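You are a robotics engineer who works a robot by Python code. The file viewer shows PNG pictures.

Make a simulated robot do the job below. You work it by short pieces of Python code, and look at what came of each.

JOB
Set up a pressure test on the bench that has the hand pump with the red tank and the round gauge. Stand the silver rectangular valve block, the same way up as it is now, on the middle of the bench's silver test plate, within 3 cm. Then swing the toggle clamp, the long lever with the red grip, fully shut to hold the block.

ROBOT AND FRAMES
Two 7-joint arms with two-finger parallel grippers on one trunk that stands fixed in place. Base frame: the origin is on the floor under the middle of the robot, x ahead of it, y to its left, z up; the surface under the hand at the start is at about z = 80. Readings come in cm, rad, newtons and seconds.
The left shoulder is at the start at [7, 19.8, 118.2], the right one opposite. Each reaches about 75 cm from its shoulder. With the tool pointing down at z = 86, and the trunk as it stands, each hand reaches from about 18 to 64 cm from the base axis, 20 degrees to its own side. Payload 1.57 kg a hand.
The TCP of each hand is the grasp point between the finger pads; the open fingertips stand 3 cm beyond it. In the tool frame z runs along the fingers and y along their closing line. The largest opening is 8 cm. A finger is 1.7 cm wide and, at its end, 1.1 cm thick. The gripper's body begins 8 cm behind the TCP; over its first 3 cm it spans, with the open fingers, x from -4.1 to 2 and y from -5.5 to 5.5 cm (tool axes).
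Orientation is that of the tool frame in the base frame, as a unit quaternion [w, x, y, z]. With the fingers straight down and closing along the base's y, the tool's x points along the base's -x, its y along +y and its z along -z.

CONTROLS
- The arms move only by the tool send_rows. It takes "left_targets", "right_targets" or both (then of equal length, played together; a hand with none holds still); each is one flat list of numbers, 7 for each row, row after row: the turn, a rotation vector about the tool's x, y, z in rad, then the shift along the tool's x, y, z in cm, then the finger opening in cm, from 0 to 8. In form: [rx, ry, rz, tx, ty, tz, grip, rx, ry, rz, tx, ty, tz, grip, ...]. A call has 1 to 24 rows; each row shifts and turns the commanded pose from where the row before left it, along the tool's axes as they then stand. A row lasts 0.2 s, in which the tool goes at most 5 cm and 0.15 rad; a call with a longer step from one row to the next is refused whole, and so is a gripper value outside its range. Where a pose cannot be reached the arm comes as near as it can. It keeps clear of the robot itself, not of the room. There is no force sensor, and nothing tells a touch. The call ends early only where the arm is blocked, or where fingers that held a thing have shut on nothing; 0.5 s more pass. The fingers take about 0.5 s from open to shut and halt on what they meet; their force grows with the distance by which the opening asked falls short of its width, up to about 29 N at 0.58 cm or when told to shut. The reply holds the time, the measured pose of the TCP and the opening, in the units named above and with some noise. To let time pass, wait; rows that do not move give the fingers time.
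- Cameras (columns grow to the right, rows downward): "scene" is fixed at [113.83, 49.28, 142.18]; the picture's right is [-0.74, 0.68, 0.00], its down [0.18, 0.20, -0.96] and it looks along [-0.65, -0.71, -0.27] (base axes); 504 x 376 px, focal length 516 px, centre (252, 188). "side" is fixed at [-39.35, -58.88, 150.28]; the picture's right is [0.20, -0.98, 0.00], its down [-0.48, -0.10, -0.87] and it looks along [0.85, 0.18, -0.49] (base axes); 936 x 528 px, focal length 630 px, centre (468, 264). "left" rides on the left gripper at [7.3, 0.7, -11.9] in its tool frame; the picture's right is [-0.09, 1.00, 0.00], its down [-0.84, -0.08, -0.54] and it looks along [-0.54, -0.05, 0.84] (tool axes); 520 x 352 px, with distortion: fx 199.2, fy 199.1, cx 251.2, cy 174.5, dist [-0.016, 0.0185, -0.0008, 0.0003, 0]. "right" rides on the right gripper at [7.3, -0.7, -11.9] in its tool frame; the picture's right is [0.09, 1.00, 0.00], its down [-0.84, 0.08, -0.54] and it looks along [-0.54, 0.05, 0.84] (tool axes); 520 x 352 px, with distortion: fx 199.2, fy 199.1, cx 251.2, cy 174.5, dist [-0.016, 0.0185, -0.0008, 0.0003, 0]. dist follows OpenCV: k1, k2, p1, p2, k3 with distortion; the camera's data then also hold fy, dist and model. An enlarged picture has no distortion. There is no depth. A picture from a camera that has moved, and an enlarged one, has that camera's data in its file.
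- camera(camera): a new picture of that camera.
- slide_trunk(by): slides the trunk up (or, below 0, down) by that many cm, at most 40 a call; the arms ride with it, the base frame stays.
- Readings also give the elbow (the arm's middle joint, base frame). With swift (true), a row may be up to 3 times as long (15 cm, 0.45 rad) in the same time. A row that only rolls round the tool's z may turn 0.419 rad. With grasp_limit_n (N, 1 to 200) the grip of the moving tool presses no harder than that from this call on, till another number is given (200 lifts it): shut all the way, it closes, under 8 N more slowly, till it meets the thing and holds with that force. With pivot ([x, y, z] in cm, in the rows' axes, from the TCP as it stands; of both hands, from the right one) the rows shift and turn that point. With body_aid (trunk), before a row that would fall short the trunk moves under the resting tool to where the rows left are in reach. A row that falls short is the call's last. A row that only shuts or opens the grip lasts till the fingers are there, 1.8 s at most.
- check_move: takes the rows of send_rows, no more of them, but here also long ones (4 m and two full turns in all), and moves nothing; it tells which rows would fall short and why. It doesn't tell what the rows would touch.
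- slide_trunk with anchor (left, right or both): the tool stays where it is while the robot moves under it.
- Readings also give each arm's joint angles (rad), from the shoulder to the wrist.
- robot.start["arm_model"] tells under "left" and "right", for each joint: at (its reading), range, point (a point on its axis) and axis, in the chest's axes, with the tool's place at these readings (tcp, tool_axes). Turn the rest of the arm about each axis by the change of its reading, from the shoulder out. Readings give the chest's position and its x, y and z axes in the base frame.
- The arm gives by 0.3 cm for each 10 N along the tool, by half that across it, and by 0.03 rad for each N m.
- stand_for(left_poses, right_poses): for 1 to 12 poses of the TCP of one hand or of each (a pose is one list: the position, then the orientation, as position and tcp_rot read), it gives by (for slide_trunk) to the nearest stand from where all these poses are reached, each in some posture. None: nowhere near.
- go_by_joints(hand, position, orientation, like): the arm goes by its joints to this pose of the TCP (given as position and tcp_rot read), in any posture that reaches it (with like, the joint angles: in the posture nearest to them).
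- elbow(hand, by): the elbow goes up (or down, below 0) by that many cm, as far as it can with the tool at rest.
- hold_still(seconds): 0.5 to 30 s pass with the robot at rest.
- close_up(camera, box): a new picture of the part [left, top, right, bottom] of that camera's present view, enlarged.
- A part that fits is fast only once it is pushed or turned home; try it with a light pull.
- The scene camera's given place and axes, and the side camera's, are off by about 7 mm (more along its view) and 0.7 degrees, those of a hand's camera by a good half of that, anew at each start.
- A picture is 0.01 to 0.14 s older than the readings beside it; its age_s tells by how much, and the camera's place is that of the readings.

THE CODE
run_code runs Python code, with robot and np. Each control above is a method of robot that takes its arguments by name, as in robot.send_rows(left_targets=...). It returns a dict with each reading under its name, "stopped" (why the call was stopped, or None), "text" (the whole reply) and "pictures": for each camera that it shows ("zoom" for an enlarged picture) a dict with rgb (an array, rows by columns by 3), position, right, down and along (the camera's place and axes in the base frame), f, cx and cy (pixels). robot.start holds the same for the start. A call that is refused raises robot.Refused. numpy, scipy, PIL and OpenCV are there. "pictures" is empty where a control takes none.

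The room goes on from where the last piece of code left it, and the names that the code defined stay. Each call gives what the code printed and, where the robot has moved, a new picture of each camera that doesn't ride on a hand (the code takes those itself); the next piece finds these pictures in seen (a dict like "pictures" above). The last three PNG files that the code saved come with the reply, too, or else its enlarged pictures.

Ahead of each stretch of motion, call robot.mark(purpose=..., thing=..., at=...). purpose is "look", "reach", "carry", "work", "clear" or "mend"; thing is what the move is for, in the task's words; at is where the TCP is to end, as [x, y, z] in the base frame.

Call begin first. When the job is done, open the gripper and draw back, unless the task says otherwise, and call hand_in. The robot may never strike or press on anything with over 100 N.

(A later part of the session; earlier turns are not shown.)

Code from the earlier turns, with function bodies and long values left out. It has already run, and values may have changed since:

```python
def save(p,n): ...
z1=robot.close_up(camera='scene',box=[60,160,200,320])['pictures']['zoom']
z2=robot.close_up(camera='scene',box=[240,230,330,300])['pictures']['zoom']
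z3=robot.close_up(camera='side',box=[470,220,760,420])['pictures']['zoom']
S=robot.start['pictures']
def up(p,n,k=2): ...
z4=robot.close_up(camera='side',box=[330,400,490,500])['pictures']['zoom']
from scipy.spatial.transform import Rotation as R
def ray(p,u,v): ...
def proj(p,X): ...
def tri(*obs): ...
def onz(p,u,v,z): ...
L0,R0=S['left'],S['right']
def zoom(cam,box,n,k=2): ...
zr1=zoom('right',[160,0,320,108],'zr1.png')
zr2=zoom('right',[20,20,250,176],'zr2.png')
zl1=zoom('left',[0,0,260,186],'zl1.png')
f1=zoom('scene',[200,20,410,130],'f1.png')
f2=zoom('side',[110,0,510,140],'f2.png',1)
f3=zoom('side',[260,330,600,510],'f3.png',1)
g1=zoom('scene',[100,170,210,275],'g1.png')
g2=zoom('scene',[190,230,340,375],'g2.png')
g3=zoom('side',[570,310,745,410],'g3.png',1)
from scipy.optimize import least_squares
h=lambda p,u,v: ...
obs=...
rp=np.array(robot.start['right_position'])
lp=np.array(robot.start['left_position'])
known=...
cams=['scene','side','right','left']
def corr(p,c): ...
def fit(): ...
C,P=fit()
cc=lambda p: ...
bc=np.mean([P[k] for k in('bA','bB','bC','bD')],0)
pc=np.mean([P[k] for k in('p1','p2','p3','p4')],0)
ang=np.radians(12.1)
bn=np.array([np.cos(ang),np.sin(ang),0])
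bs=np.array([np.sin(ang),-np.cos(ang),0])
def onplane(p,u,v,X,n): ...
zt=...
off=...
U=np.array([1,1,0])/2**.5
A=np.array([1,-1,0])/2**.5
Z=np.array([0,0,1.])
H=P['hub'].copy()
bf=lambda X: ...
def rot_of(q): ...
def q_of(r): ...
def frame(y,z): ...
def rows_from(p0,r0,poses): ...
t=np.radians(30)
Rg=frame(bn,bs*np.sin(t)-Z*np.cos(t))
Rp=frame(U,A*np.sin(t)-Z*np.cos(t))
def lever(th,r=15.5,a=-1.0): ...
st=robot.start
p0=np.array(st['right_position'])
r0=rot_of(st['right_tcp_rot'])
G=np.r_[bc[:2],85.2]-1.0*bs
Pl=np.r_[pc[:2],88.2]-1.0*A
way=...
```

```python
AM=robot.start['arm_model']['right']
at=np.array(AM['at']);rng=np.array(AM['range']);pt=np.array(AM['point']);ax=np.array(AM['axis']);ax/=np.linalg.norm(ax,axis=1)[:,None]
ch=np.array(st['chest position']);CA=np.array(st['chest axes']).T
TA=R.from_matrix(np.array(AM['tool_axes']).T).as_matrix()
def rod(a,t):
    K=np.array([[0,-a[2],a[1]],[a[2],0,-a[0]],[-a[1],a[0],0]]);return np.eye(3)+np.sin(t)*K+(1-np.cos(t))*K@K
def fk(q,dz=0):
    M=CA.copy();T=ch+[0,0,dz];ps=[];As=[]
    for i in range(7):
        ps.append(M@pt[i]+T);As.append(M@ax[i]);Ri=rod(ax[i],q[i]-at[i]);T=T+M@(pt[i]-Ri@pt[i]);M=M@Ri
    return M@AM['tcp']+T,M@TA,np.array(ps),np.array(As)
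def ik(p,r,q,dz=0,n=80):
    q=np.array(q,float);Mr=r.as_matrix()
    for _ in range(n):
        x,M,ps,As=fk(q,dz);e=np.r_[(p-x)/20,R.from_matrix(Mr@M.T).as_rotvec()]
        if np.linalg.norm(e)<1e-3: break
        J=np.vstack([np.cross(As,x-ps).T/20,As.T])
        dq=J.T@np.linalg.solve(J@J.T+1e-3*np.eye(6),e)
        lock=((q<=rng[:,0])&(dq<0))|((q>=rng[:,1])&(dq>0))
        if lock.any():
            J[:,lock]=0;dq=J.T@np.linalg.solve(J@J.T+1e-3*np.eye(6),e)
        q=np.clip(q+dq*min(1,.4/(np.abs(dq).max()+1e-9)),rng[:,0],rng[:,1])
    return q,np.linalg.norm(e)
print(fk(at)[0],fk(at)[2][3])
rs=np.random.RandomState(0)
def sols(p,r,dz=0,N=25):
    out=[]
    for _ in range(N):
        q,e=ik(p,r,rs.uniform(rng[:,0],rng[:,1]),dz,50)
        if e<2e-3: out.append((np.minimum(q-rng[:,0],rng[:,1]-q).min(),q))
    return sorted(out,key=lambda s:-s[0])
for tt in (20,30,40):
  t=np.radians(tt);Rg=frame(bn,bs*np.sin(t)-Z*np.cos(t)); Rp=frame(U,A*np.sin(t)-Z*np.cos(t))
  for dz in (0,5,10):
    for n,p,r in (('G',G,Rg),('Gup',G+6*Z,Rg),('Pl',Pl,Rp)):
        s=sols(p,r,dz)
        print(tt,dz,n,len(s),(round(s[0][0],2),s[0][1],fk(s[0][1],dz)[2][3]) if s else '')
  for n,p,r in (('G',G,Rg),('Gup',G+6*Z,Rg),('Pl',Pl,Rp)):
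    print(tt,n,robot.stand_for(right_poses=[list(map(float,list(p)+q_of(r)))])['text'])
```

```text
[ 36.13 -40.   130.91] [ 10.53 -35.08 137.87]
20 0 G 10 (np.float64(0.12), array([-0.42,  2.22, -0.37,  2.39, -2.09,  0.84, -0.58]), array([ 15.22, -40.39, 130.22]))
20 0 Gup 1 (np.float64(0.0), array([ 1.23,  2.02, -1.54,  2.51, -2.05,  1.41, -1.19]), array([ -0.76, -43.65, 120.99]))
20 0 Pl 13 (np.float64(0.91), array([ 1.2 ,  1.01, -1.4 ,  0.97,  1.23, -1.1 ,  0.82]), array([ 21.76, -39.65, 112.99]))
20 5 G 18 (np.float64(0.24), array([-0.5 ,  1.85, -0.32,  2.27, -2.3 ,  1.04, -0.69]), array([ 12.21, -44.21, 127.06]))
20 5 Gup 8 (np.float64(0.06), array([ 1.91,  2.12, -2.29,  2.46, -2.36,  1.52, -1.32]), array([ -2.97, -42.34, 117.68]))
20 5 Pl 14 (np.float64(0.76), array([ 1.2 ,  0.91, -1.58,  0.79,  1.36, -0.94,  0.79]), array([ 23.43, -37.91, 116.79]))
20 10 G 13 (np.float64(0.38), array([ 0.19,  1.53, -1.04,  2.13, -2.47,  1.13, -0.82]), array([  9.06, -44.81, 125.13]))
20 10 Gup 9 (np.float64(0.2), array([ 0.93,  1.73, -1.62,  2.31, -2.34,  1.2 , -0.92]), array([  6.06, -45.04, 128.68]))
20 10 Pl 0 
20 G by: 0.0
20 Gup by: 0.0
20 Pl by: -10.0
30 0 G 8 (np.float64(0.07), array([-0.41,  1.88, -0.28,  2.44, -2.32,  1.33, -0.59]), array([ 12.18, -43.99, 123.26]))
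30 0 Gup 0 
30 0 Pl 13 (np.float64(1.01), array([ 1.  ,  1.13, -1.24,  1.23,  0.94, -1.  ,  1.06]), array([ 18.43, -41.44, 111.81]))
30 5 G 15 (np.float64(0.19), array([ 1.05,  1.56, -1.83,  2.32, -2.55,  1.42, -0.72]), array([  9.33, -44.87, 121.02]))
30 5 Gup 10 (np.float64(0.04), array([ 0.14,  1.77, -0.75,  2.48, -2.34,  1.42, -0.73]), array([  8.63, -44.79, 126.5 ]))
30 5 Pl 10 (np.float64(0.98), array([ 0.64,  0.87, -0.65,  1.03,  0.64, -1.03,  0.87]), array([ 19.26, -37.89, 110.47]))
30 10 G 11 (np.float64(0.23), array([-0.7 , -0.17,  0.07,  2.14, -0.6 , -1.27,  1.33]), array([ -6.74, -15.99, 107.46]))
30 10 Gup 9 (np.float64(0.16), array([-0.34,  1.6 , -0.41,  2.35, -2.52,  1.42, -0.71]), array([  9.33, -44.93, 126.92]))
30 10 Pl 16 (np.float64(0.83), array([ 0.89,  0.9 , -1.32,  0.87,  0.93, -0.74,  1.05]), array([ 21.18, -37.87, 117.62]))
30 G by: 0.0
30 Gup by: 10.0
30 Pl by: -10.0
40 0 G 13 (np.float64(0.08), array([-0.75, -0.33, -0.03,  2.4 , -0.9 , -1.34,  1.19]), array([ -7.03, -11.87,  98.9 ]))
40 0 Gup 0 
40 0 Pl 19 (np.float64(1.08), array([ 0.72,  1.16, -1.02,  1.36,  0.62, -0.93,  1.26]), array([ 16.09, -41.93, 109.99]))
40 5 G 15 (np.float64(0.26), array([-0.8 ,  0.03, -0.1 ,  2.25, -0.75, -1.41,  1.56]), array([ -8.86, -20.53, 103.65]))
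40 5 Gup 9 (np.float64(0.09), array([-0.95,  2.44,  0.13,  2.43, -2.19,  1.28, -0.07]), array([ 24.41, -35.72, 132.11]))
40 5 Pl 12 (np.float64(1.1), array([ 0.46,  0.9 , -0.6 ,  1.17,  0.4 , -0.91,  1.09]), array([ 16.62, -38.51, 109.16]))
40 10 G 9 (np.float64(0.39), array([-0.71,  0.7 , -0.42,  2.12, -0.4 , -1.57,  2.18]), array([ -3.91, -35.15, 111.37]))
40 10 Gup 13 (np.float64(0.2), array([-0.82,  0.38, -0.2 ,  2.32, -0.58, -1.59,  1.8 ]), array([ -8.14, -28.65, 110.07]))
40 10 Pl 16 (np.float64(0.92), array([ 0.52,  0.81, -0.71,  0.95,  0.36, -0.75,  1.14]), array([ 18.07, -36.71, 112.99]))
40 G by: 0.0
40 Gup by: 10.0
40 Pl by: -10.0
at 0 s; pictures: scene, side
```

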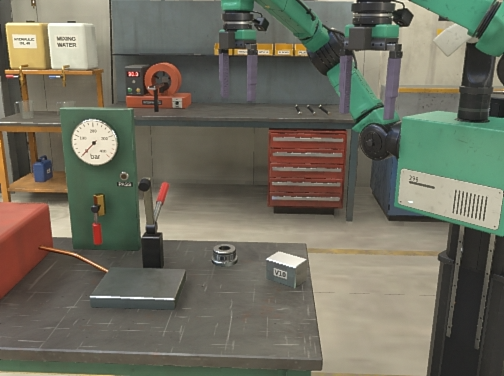

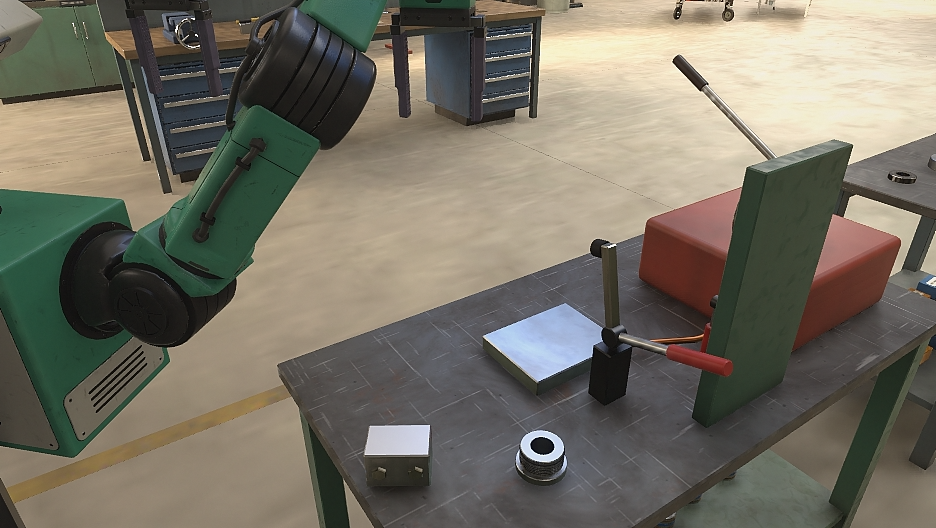

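```python
def gf(yaw,tilt):
    a=np.radians(yaw);t=np.radians(tilt);n=np.array([np.cos(a),np.sin(a),0]);s=np.array([np.sin(a),-np.cos(a),0])
    return frame(n,s*np.sin(t)-Z*np.cos(t))
for tt in (10,15,20):
    G=np.r_[bc[:2],85.0]-0.3*bs; Pl=np.r_[pc[:2],87.9]-.3*A
    Rg=gf(12.1,tt);Rp=gf(45,tt)
    way=[(np.array([27,-40.5,101]),gf(25,tt*.6),8),(G+5.5*Z+bs,Rg,8),(G,Rg,8),(G+3*Z,Rg,6),(np.array([36,-42,91]),gf(27,tt),6),(Pl+3*Z,Rp,6),(Pl,Rp,6),(Pl-7*Rp.apply([0,0,1]),Rp,8),(*lever(np.radians(18.5),a=-8),6),(*lever(np.radians(18.5)),6)]+[(*lever(np.radians(a)),2) for a in(40,60,80,98)]
    print(tt,robot.check_move(right_targets=rows_from(p0,r0,way))['text'])
    q=at.copy();pp,rr=p0,r0
    for p,r,g in way:
        for s in np.linspace(0,1,11)[1:]:
            q,e=ik(pp+(p-pp)*s,rr*R.from_rotvec((rr.inv()*r).as_rotvec()*s),q)
        pp,rr=p,r;print('  ',q,round(e,3),fk(q)[2][3])
```

```text
10 right hand would fall short: row 2, 3, 4, 5, 6, 7, 8, 14 (row 2: joint 2, 4 at its end (1 is at the shoulder); short by 11.8 cm and 0.227 rad; another posture of the arm reaches the last pose; with body_aid the robot looks for a place from which the rows are in reach)
   [ 0.46  2.53 -0.67  2.51  2.03 -0.94  1.42] 0.001 [  0.34 -35.79 136.44]
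   [-0.21  2.57 -0.6   2.51  1.83 -0.45  1.9 ] 0.208 [ 13.39 -34.86 137.32]
   [ 2.35  2.39 -2.57  2.51  0.65 -1.7   1.75] 0.117 [ -3.61 -38.04 104.31]
   [ 2.39  2.57 -2.57  2.51  0.78 -1.88  1.53] 0.191 [ -4.97 -34.81 101.8 ]
   [ 2.38  1.84 -2.57  2.21  1.12 -1.52  1.58] 0.0 [  5.21 -44.44 112.83]
   [ 1.45  0.9  -1.66  0.72  1.56 -1.24  0.62] 0.069 [ 24.61 -37.74 115.68]
   [ 1.37  0.89 -1.64  0.72  1.56 -1.18  0.63] 0.092 [ 24.48 -37.64 114.39]
   [ 1.53  0.83 -1.64  0.59  1.55 -1.34  0.56] 0.0 [ 25.91 -36.5  117.09]
   [ 2.38  2.57 -2.32  1.55 -0.84 -0.15  3.  ] 0.406 [ -5.26 -35.25 102.43]
   [ 2.26  2.15 -2.4   1.45  2.11  0.38  0.41] 0.0 [ -0.91 -41.91 108.85]
   [ 1.86  2.03 -2.1   1.61  2.48  0.49 -0.12] 0.0 [ -1.21 -43.35 114.19]
   [ 1.62  1.98 -1.85  1.72  2.72  0.58 -0.62] 0.001 [ -0.4  -43.92 117.02]
   [ 1.16  1.88 -1.46  1.8   2.86  0.75 -0.95] 0.001 [  2.53 -44.55 120.45]
   [ 1.71  1.81 -1.89  1.82  2.86  0.82 -1.45] 0.033 [  3.76 -44.82 116.77]
15 right hand would fall short: row 1, 2, 3, 4, 5, 6, 7, 8, 14 (row 1: joint 2, 4 at its end (1 is at the shoulder); short by 2.0 cm and 0.07 rad; another posture of the arm reaches the last pose; with body_aid the robot looks for a place from which the rows are in reach)
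   [ 0.4   2.57 -0.64  2.51  2.04 -0.89  1.43] 0.036 [  1.26 -34.93 137.45]
   [-0.27  2.57 -0.56  2.51  1.65 -0.49  2.13] 0.258 [ 14.77 -34.76 136.89]
   [ 2.27  2.23 -2.57  2.51  0.61 -1.61  1.91] 0.149 [ -2.25 -40.66 107.34]
   [ 2.13  2.19 -2.57  2.51  0.87 -1.65  1.86] 0.238 [ -2.92 -41.21 109.18]
   [ 2.33  1.84 -2.57  2.26  1.   -1.51  1.64] 0.0 [  4.8 -44.4 112.8]
   [ 1.64  0.78 -2.25  0.62  1.99 -1.04  0.57] 0.001 [ 26.39 -35.97 117.64]
   [ 1.37  0.72 -1.7   0.4   1.62 -1.1   0.5 ] 0.001 [ 27.24 -34.23 113.7 ]
   [ 1.62  1.05 -1.82  1.02  1.51 -1.22  0.79] 0.0 [ 21.85 -40.24 118.13]
   [ 2.38  2.57 -2.22  1.45 -1.55 -0.01  3.  ] 0.448 [ -5.42 -35.39 102.7 ]
   [ 2.3   2.17 -2.39  1.45  2.11  0.35  0.37] 0.0 [ -0.99 -41.63 108.28]
   [ 1.88  2.04 -2.1   1.61  2.48  0.48 -0.14] 0.0 [ -1.29 -43.28 113.97]
   [ 1.63  1.98 -1.85  1.72  2.73  0.58 -0.63] 0.001 [ -0.45 -43.9  116.89]
   [ 1.16  1.88 -1.46  1.8   2.86  0.75 -0.95] 0.001 [  2.53 -44.55 120.45]
   [ 1.71  1.81 -1.89  1.82  2.86  0.82 -1.45] 0.033 [  3.76 -44.82 116.77]
20 right hand would fall short: row 1, 2, 3, 4, 5, 6, 7 (row 1: joint 2, 4 at its end (1 is at the shoulder); short by 4.0 cm and 0.14 rad; another posture of the arm reaches the last pose; with body_aid the robot looks for a place from which the rows are in reach)
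   [ 0.38  2.57 -0.63  2.51  2.   -0.89  1.46] 0.073 [  1.62 -34.91 137.57]
   [-0.37  2.57 -0.5   2.51  1.43 -0.55  2.39] 0.298 [ 16.56 -34.65 136.14]
   [ 2.16  2.03 -2.57  2.51  0.54 -1.54  2.12] 0.165 [  0.26 -42.99 110.75]
   [ 2.01  2.   -2.57  2.51  0.82 -1.6   2.04] 0.269 [ -0.2  -43.25 112.16]
   [ 2.25  1.84 -2.56  2.31  0.88 -1.5   1.71] 0.0 [  4.55 -44.44 113.1 ]
   [ 1.78  0.91 -2.38  0.94  1.81 -0.89  0.8 ] 0.0 [ 23.92 -38.5  119.6 ]
   [ 1.67  0.87 -2.35  0.87  1.85 -0.83  0.78] 0.0 [ 24.74 -37.78 117.89]
   [ 2.03  1.05 -2.47  1.25  1.66 -0.96  0.95] 0.0 [ 20.55 -40.71 122.3 ]
   [ 2.38  2.57 -2.28  1.47 -1.23 -0.06  3.  ] 0.183 [ -5.34 -35.31 102.56]
   [ 2.4   2.25 -2.35  1.45  2.16  0.24  0.2 ] 0.0 [ -1.04 -40.6  106.31]
   [ 1.95  2.07 -2.12  1.61  2.5   0.44 -0.21] 0.0 [ -1.56 -43.01 113.1 ]
   [ 1.68  1.99 -1.88  1.72  2.74  0.56 -0.67] 0.001 [ -0.63 -43.81 116.4 ]
   [ 1.16  1.88 -1.46  1.8   2.86  0.75 -0.95] 0.001 [  2.53 -44.55 120.45]
   [ 1.71  1.81 -1.89  1.82  2.86  0.82 -1.45] 0.033 [  3.76 -44.82 116.77]
at 0 s; pictures: scene, side
```

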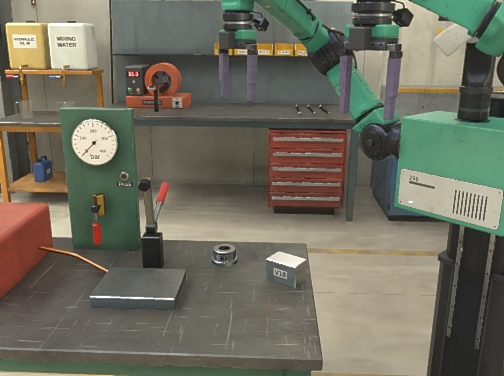

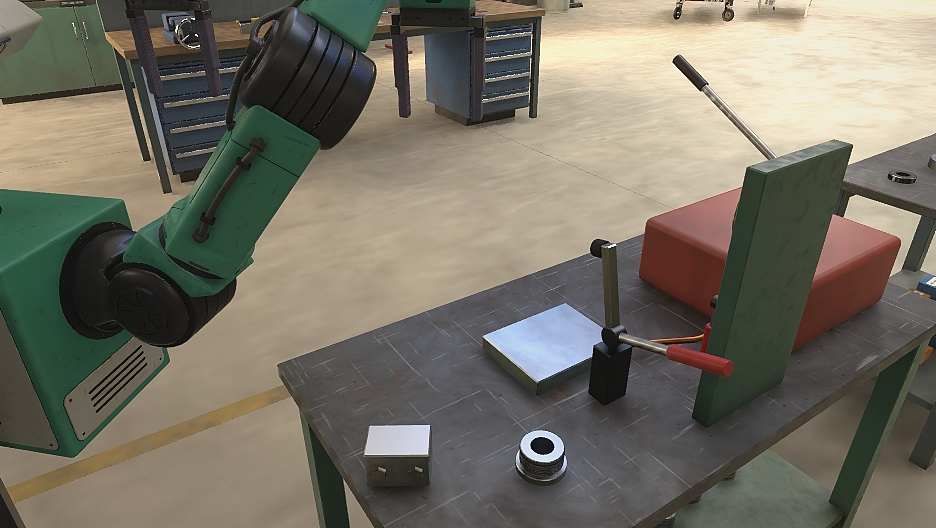

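```python
def ik2(p,r,q0,like=None,dz=0,w=0.02):
    like=q0 if like is None else like;Mr=r.as_matrix()
    def f(q):
        x,M,_,_=fk(q,dz);return np.r_[(p-x),20*R.from_matrix(Mr@M.T).as_rotvec(),w*(q-like)]
    s=least_squares(f,np.clip(q0,rng[:,0]+1e-3,rng[:,1]-1e-3),bounds=(rng[:,0],rng[:,1]));return s.x,np.linalg.norm(s.fun[:6])
tt=21
G=np.r_[bc[:2],85.0]-0.4*bs; Pl=np.r_[pc[:2],87.9]-.4*A
Rg=gf(12.1,tt);Rp=gf(45,tt)
PG=np.r_[bc[:2],93.5]+4*bs; RPG=gf(12.1,14)
for j1 in (0.6,0.9,1.2,1.5):
    qpg,e=ik2(PG,RPG,np.array([j1,2.0,-j1-.3,2.4,1.0,-1.3,2.0]));print(qpg,e,fk(qpg)[2][3])
qpg,e=ik2(PG,RPG,np.array([1.2,2.0,-1.5,2.4,1.0,-1.3,2.0]))
for s in np.linspace(0,1,11):
    x,M,ps,_=fk(at+(qpg-at)*s);print(round(s,1),x,M[:,2],ps[3],ps[5])
way=[(G+4*Z+1.2*bs,gf(12.1,18),8),(G,Rg,8),(G+2*Z+.5*bs,Rg,6),(np.array([36,-42,91]),gf(27,tt),6),(Pl+3*Z,Rp,6),(Pl,Rp,6),(Pl-7*Rp.apply([0,0,1]),Rp,8),(*lever(np.radians(18.5),a=-8),6),(*lever(np.radians(18.5)),6)]+[(*lever(np.radians(a)),2) for a in(40,60,80,98)]
q=qpg.copy();pp,rr=PG,RPG
for p,r,g in way:
    for s in np.linspace(0,1,6)[1:]:
        q,e=ik2(pp+(p-pp)*s,rr*R.from_rotvec((rr.inv()*r).as_rotvec()*s),q)
    pp,rr=p,r;print('  ',q,round(e,3),fk(q)[2][3])
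for n,p,r in (('PG',PG,RPG),('G',G,Rg),('mid',*way[0][:2]),('Pl',Pl,Rp)):
    print(n,robot.stand_for(right_poses=[list(map(float,list(p)+q_of(r)))])['text'], '|', robot.check_move(right_targets=rows_from(p0,r0,[(p,r,8)]))['text'])
```

```text
[ 2.47  2.42 -2.48  2.51  0.83 -2.01  1.58] 2.9721583469038912 [ -2.24 -37.73 102.98]
[ 2.47  2.42 -2.48  2.51  0.83 -2.01  1.58] 2.9721583474021402 [ -2.24 -37.73 102.98]
[ 2.47  2.42 -2.48  2.51  0.83 -2.01  1.58] 2.9721583470757826 [ -2.24 -37.73 102.98]
[ 2.47  2.42 -2.48  2.51  0.83 -2.01  1.58] 2.9721583457821996 [ -2.24 -37.73 102.98]
0.0 [ 36.13 -40.   130.91] [ 0. -0. -1.] [ 10.53 -35.08 137.87] [ 36.1  -39.99 151.91]
0.1 [ 29.68 -47.29 131.23] [-0.04 -0.16 -0.99] [  5.82 -35.73 137.63] [ 30.43 -43.96 151.95]
0.2 [ 22.17 -53.18 129.84] [-0.12 -0.24 -0.96] [  1.23 -36.4  136.2 ] [ 24.64 -48.24 150.1 ]
0.3 [ 14.83 -57.27 126.31] [-0.21 -0.24 -0.95] [ -2.93 -37.03 133.62] [ 19.29 -52.24 146.2 ]
0.4 [  8.9  -59.46 120.79] [-0.3  -0.2  -0.93] [ -6.35 -37.58 130.  ] [ 15.12 -55.35 140.42]
0.5 [  5.35 -59.89 113.91] [-0.36 -0.14 -0.92] [ -8.76 -38.01 125.58] [ 12.81 -57.   133.33]
0.6 [  4.73 -58.74 106.62] [-0.38 -0.09 -0.92] [ -9.95 -38.29 120.65] [ 12.76 -56.77 125.92]
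0.7 [  7.06 -56.2   99.95] [-0.37 -0.08 -0.92] [ -9.83 -38.39 115.57] [ 14.89 -54.48 119.37]
0.8 [ 11.92 -52.41  94.93] [-0.31 -0.1  -0.94] [ -8.41 -38.33 110.71] [ 18.5  -50.24 114.75]
0.9 [ 18.41 -47.5   92.33] [-0.19 -0.14 -0.97] [ -5.81 -38.1  106.42] [ 22.48 -44.46 112.7 ]
1.0 [ 25.33 -41.66  92.58] [-0.01 -0.18 -0.98] [ -2.24 -37.73 102.98] [ 25.55 -37.81 113.22]
   [ 2.12  2.13 -2.57  2.51  0.81 -1.68  1.92] 4.454 [ -1.9  -41.97 109.97]
   [ 1.69  1.84 -2.57  2.51  0.54 -1.41  2.32] 3.332 [  2.21 -44.43 115.19]
   [ 1.85  1.91 -2.57  2.51  0.68 -1.51  2.18] 4.275 [  1.06 -43.99 113.95]
   [ 2.16  1.81 -2.49  2.32  0.87 -1.47  1.74] 0.0 [  4.64 -44.59 113.86]
   [ 1.74  0.97 -2.27  1.    1.68 -0.91  0.86] 0.0 [ 22.99 -39.34 119.08]
   [ 1.65  0.93 -2.26  0.94  1.71 -0.84  0.84] 0.0 [ 23.82 -38.64 117.61]
   [ 1.94  1.12 -2.31  1.29  1.52 -1.01  0.99] 0.0 [ 19.53 -41.56 120.96]
   [ 1.9   2.29 -2.25  1.78  2.14  0.54  0.43] 0.0 [ -6.51 -40.11 111.7 ]
   [ 2.11  2.04 -2.42  1.45  2.13  0.5   0.55] 0.0 [ -0.23 -43.01 111.3 ]
   [ 1.78  2.01 -2.07  1.62  2.46  0.52 -0.06] 0.0 [ -0.86 -43.6  115.1 ]
   [ 1.56  1.97 -1.82  1.72  2.72  0.59 -0.59] 0.0 [ -0.21 -43.99 117.49]
   [ 1.08  1.88 -1.4   1.8   2.86  0.76 -0.92] 0.001 [  2.79 -44.55 120.94]
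   [ 1.71  1.81 -1.89  1.82  2.86  0.82 -1.45] 0.659 [  3.76 -44.82 116.77]
PG by: 0.0 | right hand would fall short: row 1 (row 1: joint 2, 4 at its end (1 is at the shoulder); short by 12.7 cm and 0.454 rad; another posture of the arm reaches the last pose; with body_aid the robot looks for a place from which the rows are in reach)
G by: 0.0 | right hand would fall short: row 1 (row 1: joint 2, 4 at its end (1 is at the shoulder); short by 23.6 cm and 0.681 rad; another posture of the arm reaches the last pose; with body_aid the robot looks for a place from which the rows are in reach)
mid by: 0.0 | right hand would fall short: row 1 (row 1: joint 2, 4 at its end (1 is at the shoulder); short by 19.2 cm and 0.611 rad; another posture of the arm reaches the last pose; with body_aid the robot looks for a place from which the rows are in reach)
Pl by: -10.0 | right hand would fall short: row 1 (row 1: joint 1 at its end (1 is at the shoulder); short by 2.8 cm and 0.052 rad; another posture of the arm reaches the last pose; with body_aid the robot looks for a place from which the rows are in reach)
at 0 s; pictures: scene, side
```

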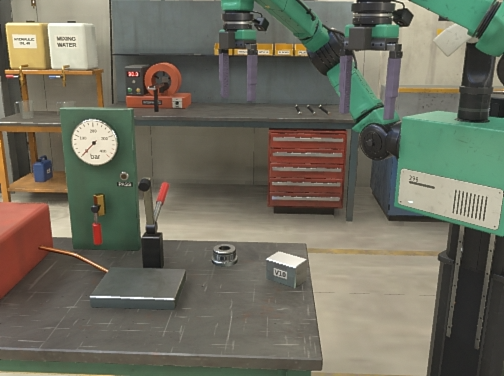

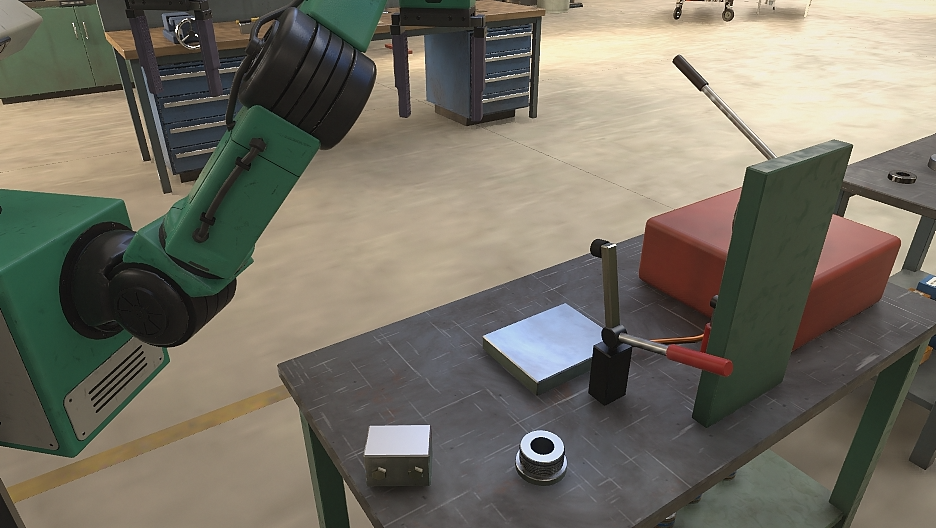

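```python
import time
mid=rng.mean(1)
def ikm(p,r,q0,dz=0,m=0.35):
    Mr=r.as_matrix()
    def f(q):
        x,M,_,_=fk(q,dz);mg=np.minimum(q-rng[:,0],rng[:,1]-q)
        return np.r_[(p-x),20*R.from_matrix(Mr@M.T).as_rotvec(),0.02*(q-q0),0.4*np.maximum(0,m-mg)]
    s=least_squares(f,q0,method='lm',max_nfev=400);q=s.x
    return q,np.linalg.norm(s.fun[:6]),np.minimum(q-rng[:,0],rng[:,1]-q).min()
t0=time.time()
for name,qg,qp in (('same',[1.2,1.6,-1.7,2.3,.7,-1.3,2.2],[1.2,1,-1.4,.97,1.2,-1.1,.8]),('back',[-.7,.7,-.4,2.2,-.4,-1.6,2.1],[.6,.9,-.65,1,.64,-1,.9]),('flip',[1.2,2,-1.54,2.4,-2.05,1.4,-1.2],[1.2,1,-1.4,.97,-1.9,1.1,-2.3])):
  for tt in (20,30):
    for dz in (0,5,10,15):
        G=np.r_[bc[:2],85.0]-0.4*bs; Pl=np.r_[pc[:2],87.9]-.4*A
        a=ikm(np.r_[bc[:2],91.5]+3*bs,gf(12.1,tt-5),np.array(qg),dz);b=ikm(G,gf(12.1,tt),np.array(qg),dz);c=ikm(Pl,gf(45,tt),np.array(qp),dz)
        print(name,tt,dz,'PG',round(a[2],2),round(a[1],1),'G',b[0],round(b[2],2),round(b[1],1),'Pl',c[0],round(c[2],2),round(c[1],1))
print(time.time()-t0)
```

```text
same 20 0 PG -0.19 0.0 G [ 1.26  1.92 -2.22  2.66  0.45 -1.33  2.38] -0.15 0.0 Pl [ 1.21  0.96 -1.39  0.88  1.24 -1.09  0.77] 0.84 0.0
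same 20 5 PG -0.1 0.0 G [ 1.1   1.74 -2.22  2.5   0.35 -1.21  2.55] 0.02 0.0 Pl [ 1.14  0.82 -1.4   0.64  1.28 -0.97  0.69] 0.6 0.0
same 20 10 PG 0.04 0.0 G [ 0.76  1.56 -1.99  2.31  0.28 -1.12  2.7 ] 0.2 0.0 Pl [ 1.13  0.67 -1.69  0.4   1.57 -0.78  0.62] 0.37 0.9
same 20 15 PG 0.21 0.0 G [-0.04  1.38 -1.21  2.11  0.22 -1.09  2.67] 0.33 0.0 Pl [ 1.03  0.65 -1.74  0.4   1.57 -0.63  0.7 ] 0.37 2.6
same 30 0 PG -0.24 0.0 G [ 1.13  1.76 -2.22  2.65  0.26 -1.5   2.59] -0.13 0.0 Pl [ 1.11  1.12 -1.41  1.18  1.01 -0.95  1.06] 1.06 0.0
same 30 5 PG -0.12 0.0 G [ 1.01  1.59 -2.22  2.47  0.21 -1.42  2.73] 0.04 0.0 Pl [ 1.03  1.02 -1.44  1.03  1.   -0.82  1.08] 1.0 0.0
same 30 10 PG 0.03 0.0 G [-0.37  1.36 -0.87  2.27  0.11 -1.4   2.66] 0.24 0.0 Pl [ 0.97  0.86 -1.46  0.78  1.03 -0.69  1.02] 0.74 0.0
same 30 15 PG 0.21 0.0 G [-0.19  1.22 -1.08  2.05  0.06 -1.33  2.67] 0.34 0.0 Pl [ 1.03  0.62 -1.99  0.4   1.57 -0.45  0.91] 0.37 0.9
back 20 0 PG -0.17 0.0 G [-0.56 -0.11  0.18  2.5  -0.32 -1.77  1.06] 0.01 0.0 Pl [ 0.94  0.8  -0.67  0.8   0.79 -1.26  0.63] 0.75 0.0
back 20 5 PG -0.05 0.0 G [-0.64 -0.07  0.16  2.36 -0.28 -1.58  1.17] 0.15 0.0 Pl [ 0.99  0.69 -0.79  0.52  0.84 -1.07  0.56] 0.49 0.0
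back 20 10 PG 0.18 0.0 G [-0.69  0.03  0.11  2.2  -0.24 -1.43  1.32] 0.31 0.0 Pl [ 1.13  0.67 -1.69  0.4   1.57 -0.78  0.62] 0.37 0.9
back 20 15 PG 0.32 0.0 G [-0.75  0.7  -0.21  2.06  0.01 -1.27  1.99] 0.4 0.0 Pl [ 1.03  0.65 -1.74  0.4   1.57 -0.63  0.7 ] 0.37 2.6
back 30 0 PG -0.03 0.0 G [-0.69 -0.08  0.04  2.48 -0.53 -1.61  1.21] 0.03 0.0 Pl [ 0.69  0.93 -0.63  1.12  0.68 -1.14  0.85] 0.87 0.0
back 30 5 PG 0.04 0.0 G [-0.73 -0.06  0.04  2.32 -0.53 -1.45  1.32] 0.19 0.0 Pl [ 0.68  0.84 -0.67  0.96  0.65 -1.    0.85] 0.93 0.0
back 30 10 PG 0.17 0.0 G [-0.79  0.44 -0.14  2.18 -0.32 -1.43  1.83] 0.34 0.0 Pl [ 0.75  0.71 -0.75  0.68  0.65 -0.83  0.8 ] 0.65 0.0
back 30 15 PG 0.32 0.0 G [-0.69  0.68 -0.35  1.99 -0.23 -1.34  2.12] 0.46 0.0 Pl [ 1.02  0.62 -1.99  0.4   1.57 -0.45  0.91] 0.37 0.9
flip 20 0 PG 0.17 0.0 G [ 0.57  1.86 -1.18  2.39 -2.19  1.17 -0.95] 0.13 0.0 Pl [ 1.24  0.86 -1.18  0.31 -1.85  1.07 -2.9 ] 0.1 0.0
flip 20 5 PG 0.24 0.0 G [ 0.9   1.7  -1.63  2.27 -2.36  1.17 -0.92] 0.25 0.0 Pl [ 1.05  0.65  0.36  0.23 -3.19  1.03 -3.07] -0.32 0.3
flip 20 10 PG 0.34 0.0 G [ 0.93  1.54 -1.79  2.11 -2.46  1.09 -0.81] 0.4 0.0 Pl [ 1.06  0.67 -0.96  0.02 -1.88  0.79 -3.06] -0.06 1.8
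flip 20 15 PG 0.48 0.0 G [ 0.92  1.36 -1.9   1.93 -2.52  1.01 -0.71] 0.34 0.0 Pl [ 1.1   0.46 -4.04  0.4   1.46  0.6  -3.39] -1.47 2.6
flip 30 0 PG 0.08 0.0 G [ 0.48  1.72 -1.11  2.44 -2.41  1.42 -0.78] 0.07 0.0 Pl [ 1.2   1.07 -1.36  0.73 -1.88  0.9  -2.59] 0.41 0.0
flip 30 5 PG 0.15 0.0 G [ 0.99  1.57 -1.76  2.31 -2.55  1.4  -0.73] 0.21 0.0 Pl [ 1.1   0.96 -1.35  0.56 -1.82  0.78 -2.65] 0.35 0.0
flip 30 10 PG 0.25 0.0 G [ 1.29  1.36 -2.22  2.13 -2.6   1.29 -0.56] 0.27 0.0 Pl [ 0.88  0.7  -0.34  0.27 -2.52  0.74 -2.91] 0.09 0.0
flip 30 15 PG 0.37 0.0 G [ 1.16  1.16 -2.23  1.93 -2.62  1.2  -0.42] 0.24 0.0 Pl [ 0.96  0.4   1.83  0.38 -4.33  0.53 -3.38] -1.47 1.0
4.7016282081604
at 0 s; pictures: none, as the robot has not moved
```

```python
def sim(q,pp,rr,way,dz,show=True):
    for p,r,g in way:
        mm=9
        for s in np.linspace(0,1,7)[1:]:
            q,e,m=ikm(pp+(p-pp)*s,rr*R.from_rotvec((rr.inv()*r).as_rotvec()*s),q,dz,m=.15);mm=min(mm,m)
        pp,rr=p,r
        if show: print('  ',p,q,round(e,2),round(mm,2),fk(q,dz)[2][3])
    return q
for dz,tt in ((12,30),(13,32)):
    G=np.r_[bc[:2],85.4]-1.15*bs; Pl=np.r_[pc[:2],88.3]-1.15*A; Rg=gf(12.1,tt);Rp=gf(45,tt)
    PG=np.r_[bc[:2],93.5]+3*bs; RPG=gf(12.1,tt-8)
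    for j1 in (0.3,0.6,0.9):
        qpg,e,m=ikm(PG,RPG,np.array([j1,1.7,-j1-.9,2.4,.6,-1.3,2.4]),dz,m=.05)
        tr=np.array([fk(at+(qpg-at)*s,dz)[0] for s in np.linspace(0,1,21)]);d=tr[-1]-tr[0];d/=np.linalg.norm(d)
        print(dz,tt,qpg,round(m,2),fk(qpg,dz)[2][3],'dev',np.linalg.norm(np.cross(tr-tr[0],d),axis=1).max(),tr[:,2].min())
    way=[(G+4*Z+1.2*bs,gf(12.1,tt-3),8),(G,Rg,8),(G+2*Z+.5*bs,Rg,6),(np.array([36,-42,91]),gf(27,tt),6),(Pl+3*Z,Rp,6),(Pl,Rp,6),(Pl-7*Rp.apply([0,0,1]),Rp,8),(*lever(np.radians(18.5),a=-8),6),(*lever(np.radians(18.5)),6)]+[(*lever(np.radians(a)),2) for a in(40,60,80,98)]
    sim(qpg,PG,RPG,way,dz)
```

```text
12 30 [ 0.26  1.84 -1.37  2.48  0.42 -1.07  2.62] 0.03 [  6.53 -44.72 134.23] dev 21.74573187214352 93.49988522671245
12 30 [ 0.55  1.82 -1.64  2.48  0.41 -1.11  2.55] 0.03 [  5.05 -44.82 133.01] dev 23.133420335342358 93.49988902413867
12 30 [ 0.86  1.82 -1.92  2.48  0.41 -1.15  2.49] 0.03 [  3.68 -44.79 131.8 ] dev 24.683429518182223 93.49989488298849
   [ 22.9  -36.15  89.4 ] [ 1.14  1.56 -2.37  2.38  0.22 -1.29  2.74] 0.0 0.04 [  8.19 -44.9  127.41]
   [ 22.65 -34.98  85.4 ] [ 0.63  1.37 -1.94  2.23  0.16 -1.35  2.86] 0.0 0.14 [ 10.65 -43.9  123.45]
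   [ 22.75 -35.46  87.4 ] [ 0.65  1.44 -1.93  2.3   0.18 -1.36  2.82] 0.0 0.15 [  9.74 -44.38 124.94]
   [ 36 -42  91] [ 0.86  1.48 -1.75  2.08  0.43 -1.13  2.23] 0.0 0.23 [ 10.58 -44.55 126.46]
   [ 54.35 -54.43  91.3 ] [ 1.07  0.98 -1.65  0.96  1.05 -0.69  1.16] 0.0 0.56 [ 21.25 -39.05 122.09]
   [ 54.35 -54.43  88.3 ] [ 1.01  0.86 -1.66  0.78  1.1  -0.61  1.11] 0.0 0.75 [ 22.52 -37.07 120.21]
   [ 51.87 -51.95  94.36] [ 1.09  1.19 -1.64  1.36  0.89 -0.82  1.35] 0.0 0.89 [ 17.44 -42.12 124.51]
   [ 29.11 -69.93  96.71] [-0.66  1.07 -0.1   0.86 -1.57 -0.88  4.55] 0.03 -1.54 [  1.79 -41.78 118.84]
   [ 34.06 -74.88  96.71] [ 0.16  1.05 -0.98  0.23 -1.6  -0.8   4.92] 0.1 -1.92 [ 10.94 -40.39 116.05]
   [ 36.06 -72.88 101.75] [-0.46  1.18 -0.12  0.81 -1.57 -0.68  4.14] 0.03 -1.75 [  5.13 -42.88 120.04]
   [ 38.98 -69.97 105.21] [-0.59  1.04  0.29  1.07 -1.57 -0.53  3.45] 0.02 -1.02 [  2.57 -41.88 118.71]
   [ 42.55 -66.39 107.05] [-0.43  0.85  0.37  1.22 -1.5  -0.42  2.71] 0.0 -0.33 [  2.9  -39.43 114.8 ]
   [ 45.98 -62.96 107.14] [-0.28  0.79  0.25  1.27 -1.35 -0.48  2.13] 0.0 0.39 [  4.87 -38.13 112.91]
13 32 [ 0.22  1.78 -1.37  2.45  0.36 -1.12  2.65] 0.06 [  7.02 -44.93 133.79] dev 22.139711218541926 93.50000152551785
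13 32 [ 0.52  1.77 -1.64  2.45  0.35 -1.15  2.6 ] 0.06 [  5.84 -44.98 132.87] dev 23.542747142024375 93.50000297942186
13 32 [ 0.82  1.77 -1.92  2.45  0.35 -1.17  2.55] 0.06 [  4.74 -44.95 131.98] dev 25.066171933088807 93.50000340337405
   [ 22.9  -36.15  89.4 ] [ 0.88  1.5  -2.14  2.34  0.2  -1.33  2.79] 0.0 0.08 [  9.23 -44.69 127.38]
   [ 22.65 -34.98  85.4 ] [ 0.46  1.32 -1.79  2.17  0.13 -1.39  2.85] 0.0 0.15 [ 10.48 -43.43 122.88]
   [ 22.75 -35.46  87.4 ] [ 0.48  1.39 -1.78  2.25  0.15 -1.4   2.83] 0.0 0.15 [  9.86 -44.   124.44]
   [ 36 -42  91] [ 0.69  1.44 -1.61  2.04  0.37 -1.15  2.27] 0.0 0.27 [ 10.82 -44.33 126.41]
   [ 54.35 -54.43  91.3 ] [ 0.97  0.96 -1.54  0.95  0.93 -0.68  1.21] 0.0 0.59 [ 20.84 -38.76 121.81]
   [ 54.35 -54.43  88.3 ] [ 0.93  0.83 -1.56  0.75  0.98 -0.59  1.16] 0.0 0.71 [ 22.2  -36.57 119.93]
   [ 51.72 -51.8   94.24] [ 0.96  1.18 -1.52  1.35  0.78 -0.8   1.4 ] 0.0 0.86 [ 16.99 -41.99 124.32]
   [ 29.11 -69.93  96.71] [-0.57  1.07 -0.2   0.8  -1.57 -0.89  4.57] 0.03 -1.57 [  2.56 -41.57 119.14]
   [ 34.06 -74.88  96.71] [ 0.12  0.91  0.3   0.19 -2.92 -0.72  5.03] 0.2 -2.03 [ 11.46 -40.14 116.83]
   [ 36.06 -72.88 101.75] [-0.37  1.17 -0.24  0.75 -1.57 -0.71  4.17] 0.03 -1.83 [  5.89 -42.7  120.54]
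   [ 38.98 -69.97 105.21] [-0.55  1.06  0.21  1.03 -1.57 -0.56  3.49] 0.02 -1.05 [  3.15 -41.97 119.66]
   [ 42.55 -66.39 107.05] [-0.41  0.86  0.33  1.19 -1.54 -0.44  2.77] 0.0 -0.37 [  3.21 -39.52 115.84]
   [ 45.98 -62.96 107.14] [-0.26  0.78  0.25  1.23 -1.42 -0.47  2.19] 0.0 0.33 [  5.14 -37.92 113.66]
at 0 s; pictures: none, as the robot has not moved
```

```python
def lever2(th,r=15.0,back=0.8,tilt=0,flip=False):
    th=np.radians(th);t=np.radians(tilt)
    d=-U*np.cos(th)+Z*np.sin(th); n=U*np.sin(th)+Z*np.cos(th); x=d if flip else -d
    z=A*np.cos(t)-n*np.sin(t)
    return H+r*d-back*z, frame(np.cross(z,x),z)
for dz,tt in ((12,30),(13,30),(14,32),(16,25),(18,22)):
    G=np.r_[bc[:2],85.4]-1.15*bs; Pl=np.r_[pc[:2],88.3]-1.15*A; Rg=gf(12.1,tt);Rp=gf(45,tt)
    PG=np.r_[bc[:2],92]+2*bs; RPG=gf(12.1,tt-6)
    way=[(p0,r0,8),(np.array([31,-40,112]),gf(55,6),8),(PG,RPG,8),(G,Rg,8),(G+2*Z+.5*bs,Rg,6),(np.array([36,-42,91]),gf(27,tt),6),(Pl+3*Z,Rp,6),(Pl,Rp,6),(Pl-7*Rp.apply([0,0,1]),Rp,8)]
    for lt,fl in ((0,False),(25,False),(25,True)):
        w=way+[(*lever2(18.5,back=8,tilt=lt,flip=fl),6)]+[(*lever2(a,tilt=lt,flip=fl),2) for a in(18.5,40,60,80,98)]
        print(dz,tt,lt,fl,robot.check_move(right_targets=rows_from(p0,r0,[(p-dz*Z,r,g) for p,r,g in w]))['text'])
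```

```text
12 30 0 False right hand would fall short: row 3, 4, 5, 6 (row 3: joint 2, 4 at its end (1 is at the shoulder); short by 18.0 cm and 0.681 rad; another posture of the arm reaches the last pose; with body_aid the robot looks for a place from which the rows are in reach)
12 30 25 False right hand would fall short: row 3, 4, 5, 6 (row 3: joint 2, 4 at its end (1 is at the shoulder); short by 18.0 cm and 0.681 rad; another posture of the arm reaches the last pose; with body_aid the robot looks for a place from which the rows are in reach)
12 30 25 True right hand would fall short: row 3, 4, 5, 6 (row 3: joint 2, 4 at its end (1 is at the shoulder); short by 18.0 cm and 0.681 rad; another posture of the arm reaches the last pose; with body_aid the robot looks for a place from which the rows are in reach)
13 30 0 False right hand would fall short: row 3, 4, 5, 6 (row 3: joint 2, 4 at its end (1 is at the shoulder); short by 18.0 cm and 0.681 rad; another posture of the arm reaches the last pose; with body_aid the robot looks for a place from which the rows are in reach)
13 30 25 False right hand would fall short: row 3, 4, 5, 6 (row 3: joint 2, 4 at its end (1 is at the shoulder); short by 18.0 cm and 0.681 rad; another posture of the arm reaches the last pose; with body_aid the robot looks for a place from which the rows are in reach)
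13 30 25 True right hand would fall short: row 3, 4, 5, 6 (row 3: joint 2, 4 at its end (1 is at the shoulder); short by 18.0 cm and 0.681 rad; another posture of the arm reaches the last pose; with body_aid the robot looks for a place from which the rows are in reach)
14 32 0 False right hand would fall short: row 3, 4, 5, 6 (row 3: joint 2, 4 at its end (1 is at the shoulder); short by 18.4 cm and 0.698 rad; another posture of the arm reaches the last pose; with body_aid the robot looks for a place from which the rows are in reach)
14 32 25 False right hand would fall short: row 3, 4, 5, 6 (row 3: joint 2, 4 at its end (1 is at the shoulder); short by 18.4 cm and 0.698 rad; another posture of the arm reaches the last pose; with body_aid the robot looks for a place from which the rows are in reach)
14 32 25 True right hand would fall short: row 3, 4, 5, 6 (row 3: joint 2, 4 at its end (1 is at the shoulder); short by 18.4 cm and 0.698 rad; another posture of the arm reaches the last pose; with body_aid the robot looks for a place from which the rows are in reach)
16 25 0 False right hand would fall short: row 3, 7, 8, 11 (row 3: joint 4 at its end (1 is at the shoulder); short by 17.3 cm and 0.628 rad; another posture of the arm reaches the last pose; with body_aid the robot looks for a place from which the rows are in reach)
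16 25 25 False right hand would fall short: row 3, 7, 8 (row 3: joint 4 at its end (1 is at the shoulder); short by 17.3 cm and 0.628 rad; another posture of the arm reaches the last pose; with body_aid the robot looks for a place from which the rows are in reach)
16 25 25 True right hand would fall short: row 3, 7, 8 (row 3: joint 4 at its end (1 is at the shoulder); short by 17.3 cm and 0.628 rad; another posture of the arm reaches the last pose; with body_aid the robot looks for a place from which the rows are in reach)
18 22 0 False right hand would fall short: row 7, 8, 9, 11, 12 (row 7: the arm is stretched; short by 2.2 cm and 0.035 rad; another posture of the arm reaches the last pose; with body_aid the robot looks for a place from which the rows are in reach)
18 22 25 False right hand would fall short: row 7, 8, 9 (row 7: the arm is stretched; short by 2.2 cm and 0.035 rad; another posture of the arm reaches the last pose; with body_aid the robot looks for a place from which the rows are in reach)
18 22 25 True right hand would fall short: row 7, 8, 9 (row 7: the arm is stretched; short by 2.2 cm and 0.035 rad; another posture of the arm reaches the last pose; with body_aid the robot looks for a place from which the rows are in reach)
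at 0 s; pictures: scene, side
```

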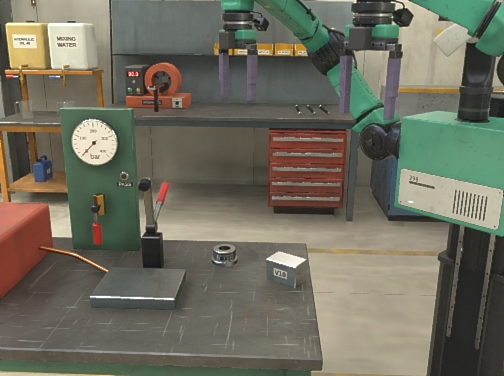

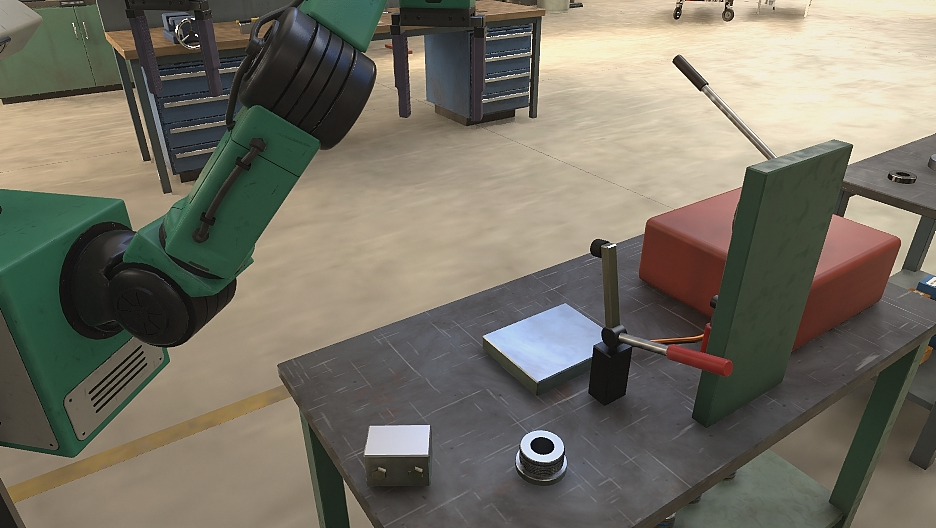

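```python
from scipy.interpolate import CubicSpline, PchipInterpolator
from scipy.spatial.transform import RotationSpline
def path(p0,r0,g0,way,vmax=3.5,wmax=0.12,ease=True,nmin=2):
    ps=np.array([p0]+[w[0] for w in way]);Rs=R.concatenate([r0]+[w[1] for w in way]);gs=[g0]+[w[2] for w in way]
    c=np.maximum(np.linalg.norm(np.diff(ps,axis=0),axis=1)/vmax,(Rs[:-1].inv()*Rs[1:]).magnitude()/wmax)+1e-3
    T=np.r_[0,np.cumsum(c)];fp=PchipInterpolator(T,ps);fr=RotationSpline(T,Rs)
    n=max(nmin,int(np.ceil(T[-1]+(1 if ease else 0))));w=np.ones(n)
    if ease and n>2: w[0]=w[-1]=.5
    ts=np.cumsum(w)/w.sum()*T[-1]
    return [(fp(t),fr(min(t,T[-1])),float(np.clip(np.interp(t,T,gs),0,8))) for t in ts]
for dz,tt in ((13,30),(14,30),(14,32),(15,32)):
    G=np.r_[bc[:2],85.4]-1.15*bs; Pl=np.r_[pc[:2],88.3]-1.15*A; Rg=gf(12.1,tt);Rp=gf(45,tt)
    PG=np.r_[bc[:2],90.3]+1*bs; RPG=gf(12.1,tt-5)
    app=[(np.array([34,-41.5,112]),gf(55,5),8),(np.array([28,-41,98]),gf(26,14),8),(PG,RPG,8)]
    way=[(p0,r0,8)]+app+[(G,Rg,8),(G+2*Z+.5*bs,Rg,6),(np.array([36,-42,91]),gf(27,tt),6),(Pl+3*Z,Rp,6),(Pl,Rp,6),(Pl-7*Rp.apply([0,0,1]),Rp,8)]
    w=way+[(*lever2(18.5,back=8),6)]+[(*lever2(a),2) for a in(18.5,40,60,80,98)]
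    print(dz,tt,robot.check_move(right_targets=rows_from(p0,r0,[(p-dz*Z,r,g) for p,r,g in w]))['text'])
    pa=path(p0,r0,8,app+[(G,Rg,8)])
    print(len(pa),np.array([np.linalg.norm(p-21*r.apply([0,0,1])-[7,-19.9,118.1+dz]) for p,r,g in pa]))
```

```text
13 30 every row is in reach
16 [40.33 38.64 37.05 35.59 34.26 33.07 31.95 30.76 29.61 28.65 28.01 27.14
 26.63 27.55 29.65 31.  ]
14 30 every row is in reach
16 [39.87 38.24 36.73 35.35 34.1  33.01 31.99 30.9  29.86 29.01 28.49 27.74
 27.35 28.36 30.52 31.89]
14 32 every row is in reach
16 [39.87 38.23 36.7  35.3  34.06 32.99 32.04 31.01 30.   29.11 28.48 27.61
 27.24 28.38 30.67 32.09]
15 32 right hand would fall short: row 12 (row 12: the arm is stretched; short by 2.3 cm and 0.0 rad; another posture of the arm reaches the last pose; with body_aid the robot looks for a place from which the rows are in reach)
16 [39.43 37.86 36.4  35.09 33.93 32.96 32.1  31.18 30.27 29.5  28.98 28.24
 27.99 29.22 31.55 32.99]
at 0 s; pictures: scene, side
```

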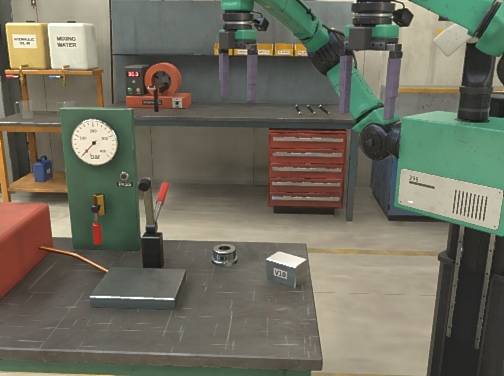

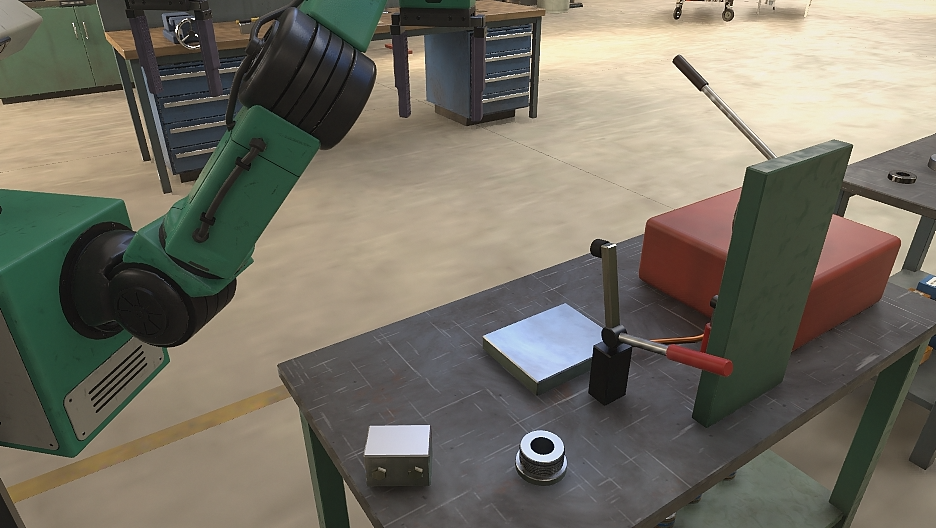

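```python
tt=30
G=np.r_[bc[:2],85.4]-1.15*bs; Rg=gf(12.1,tt);Rp=gf(45,tt)
PG=np.r_[bc[:2],90.2]+1.5*bs; RPG=gf(12.1,23)
robot.mark(purpose='reach',thing='silver valve block',at=[float(x) for x in G])
last=robot.slide_trunk(by=13,anchor='right');print(last['text'])
def cur(): return np.array(last['right_position']),rot_of(last['right_tcp_rot'])
cmd=[*cur(),8.]
def run(pa,**k):
    global last,cmd
    rows=rows_from(cmd[0],cmd[1],pa)
    c=robot.check_move(right_targets=rows)['text']
    if 'every row' not in c: print('NOT RUN',c);return False
    last=robot.send_rows(right_targets=rows,**k);print(last['text'])
    p,r=cur();print('err',p-pa[-1][0],np.degrees((pa[-1][1].inv()*r).as_rotvec()))
    cmd=list(pa[-1]) if last['stopped'] is None else [p,r,pa[-1][2]]
    return last['stopped'] is None
if last['stopped'] is None:
    run(path(*cmd,[(np.array([34,-41.5,112]),gf(55,5),8),(np.array([28,-41,98]),gf(26,14),8),(PG,RPG,8)]))
    r1=robot.camera(camera='right')['pictures']['right'];r1['cam']='right';up(r1,'r1.png')
```

```text
clock: 2.5
left_position: [38.96, -3.47, 144.44]
left_tcp_rot: [0.0, -0.001, 1.0, 0.001]
left_grip_width: 8.03
left_joint angles: [2.541, -0.044, -1.672, 0.922, 2.477, -2.009, 1.129]
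left_elbow: [21.19, 15.84, 151.61]
right_position: [36.21, -40.12, 130.87]
right_tcp_rot: [-0.001, -0.001, 1.0, 0.001]
right_grip_width: 8.02
right_joint angles: [0.185, 2.204, 0.12, 1.815, 2.262, -1.7, 0.269]
right_elbow: [7.03, -39.79, 146.35]
trunk travel left (down, up): [-88.5, 5.5]
chest position: [0.25, -0.23, 131.14]
chest axes: [[1.0, 0.0, -0.0018], [0.0, 1.0, 0.0014], [0.0018, -0.0014, 1.0]]
clock: 6.4
left_position: [38.95, -3.48, 144.44]
left_tcp_rot: [0.0, 0.0, 1.0, 0.001]
left_grip_width: 8.03
left_joint angles: [2.541, -0.045, -1.672, 0.918, 2.475, -2.011, 1.127]
left_elbow: [21.27, 15.66, 151.31]
right_position: [23.42, -37.68, 90.1]
right_tcp_rot: [0.157, 0.616, 0.762, -0.124]
right_grip_width: 8.02
right_joint angles: [-0.061, 1.655, -1.148, 2.361, 0.286, -1.127, 2.716]
right_elbow: [8.4, -44.92, 130.66]
right joints allow a turn about the tool's z of: [0.175, -6.283]
trunk travel left (down, up): [-88.5, 5.5]
chest position: [0.21, -0.23, 131.13]
chest axes: [[1.0, 0.0, -0.0015], [0.0, 1.0, 0.0015], [0.0015, -0.0015, 1.0]]
err [ 0.22 -0.11 -0.1 ] [-0.25 -0.08  0.06]
at 6 s; pictures: scene, side, r1.png
```

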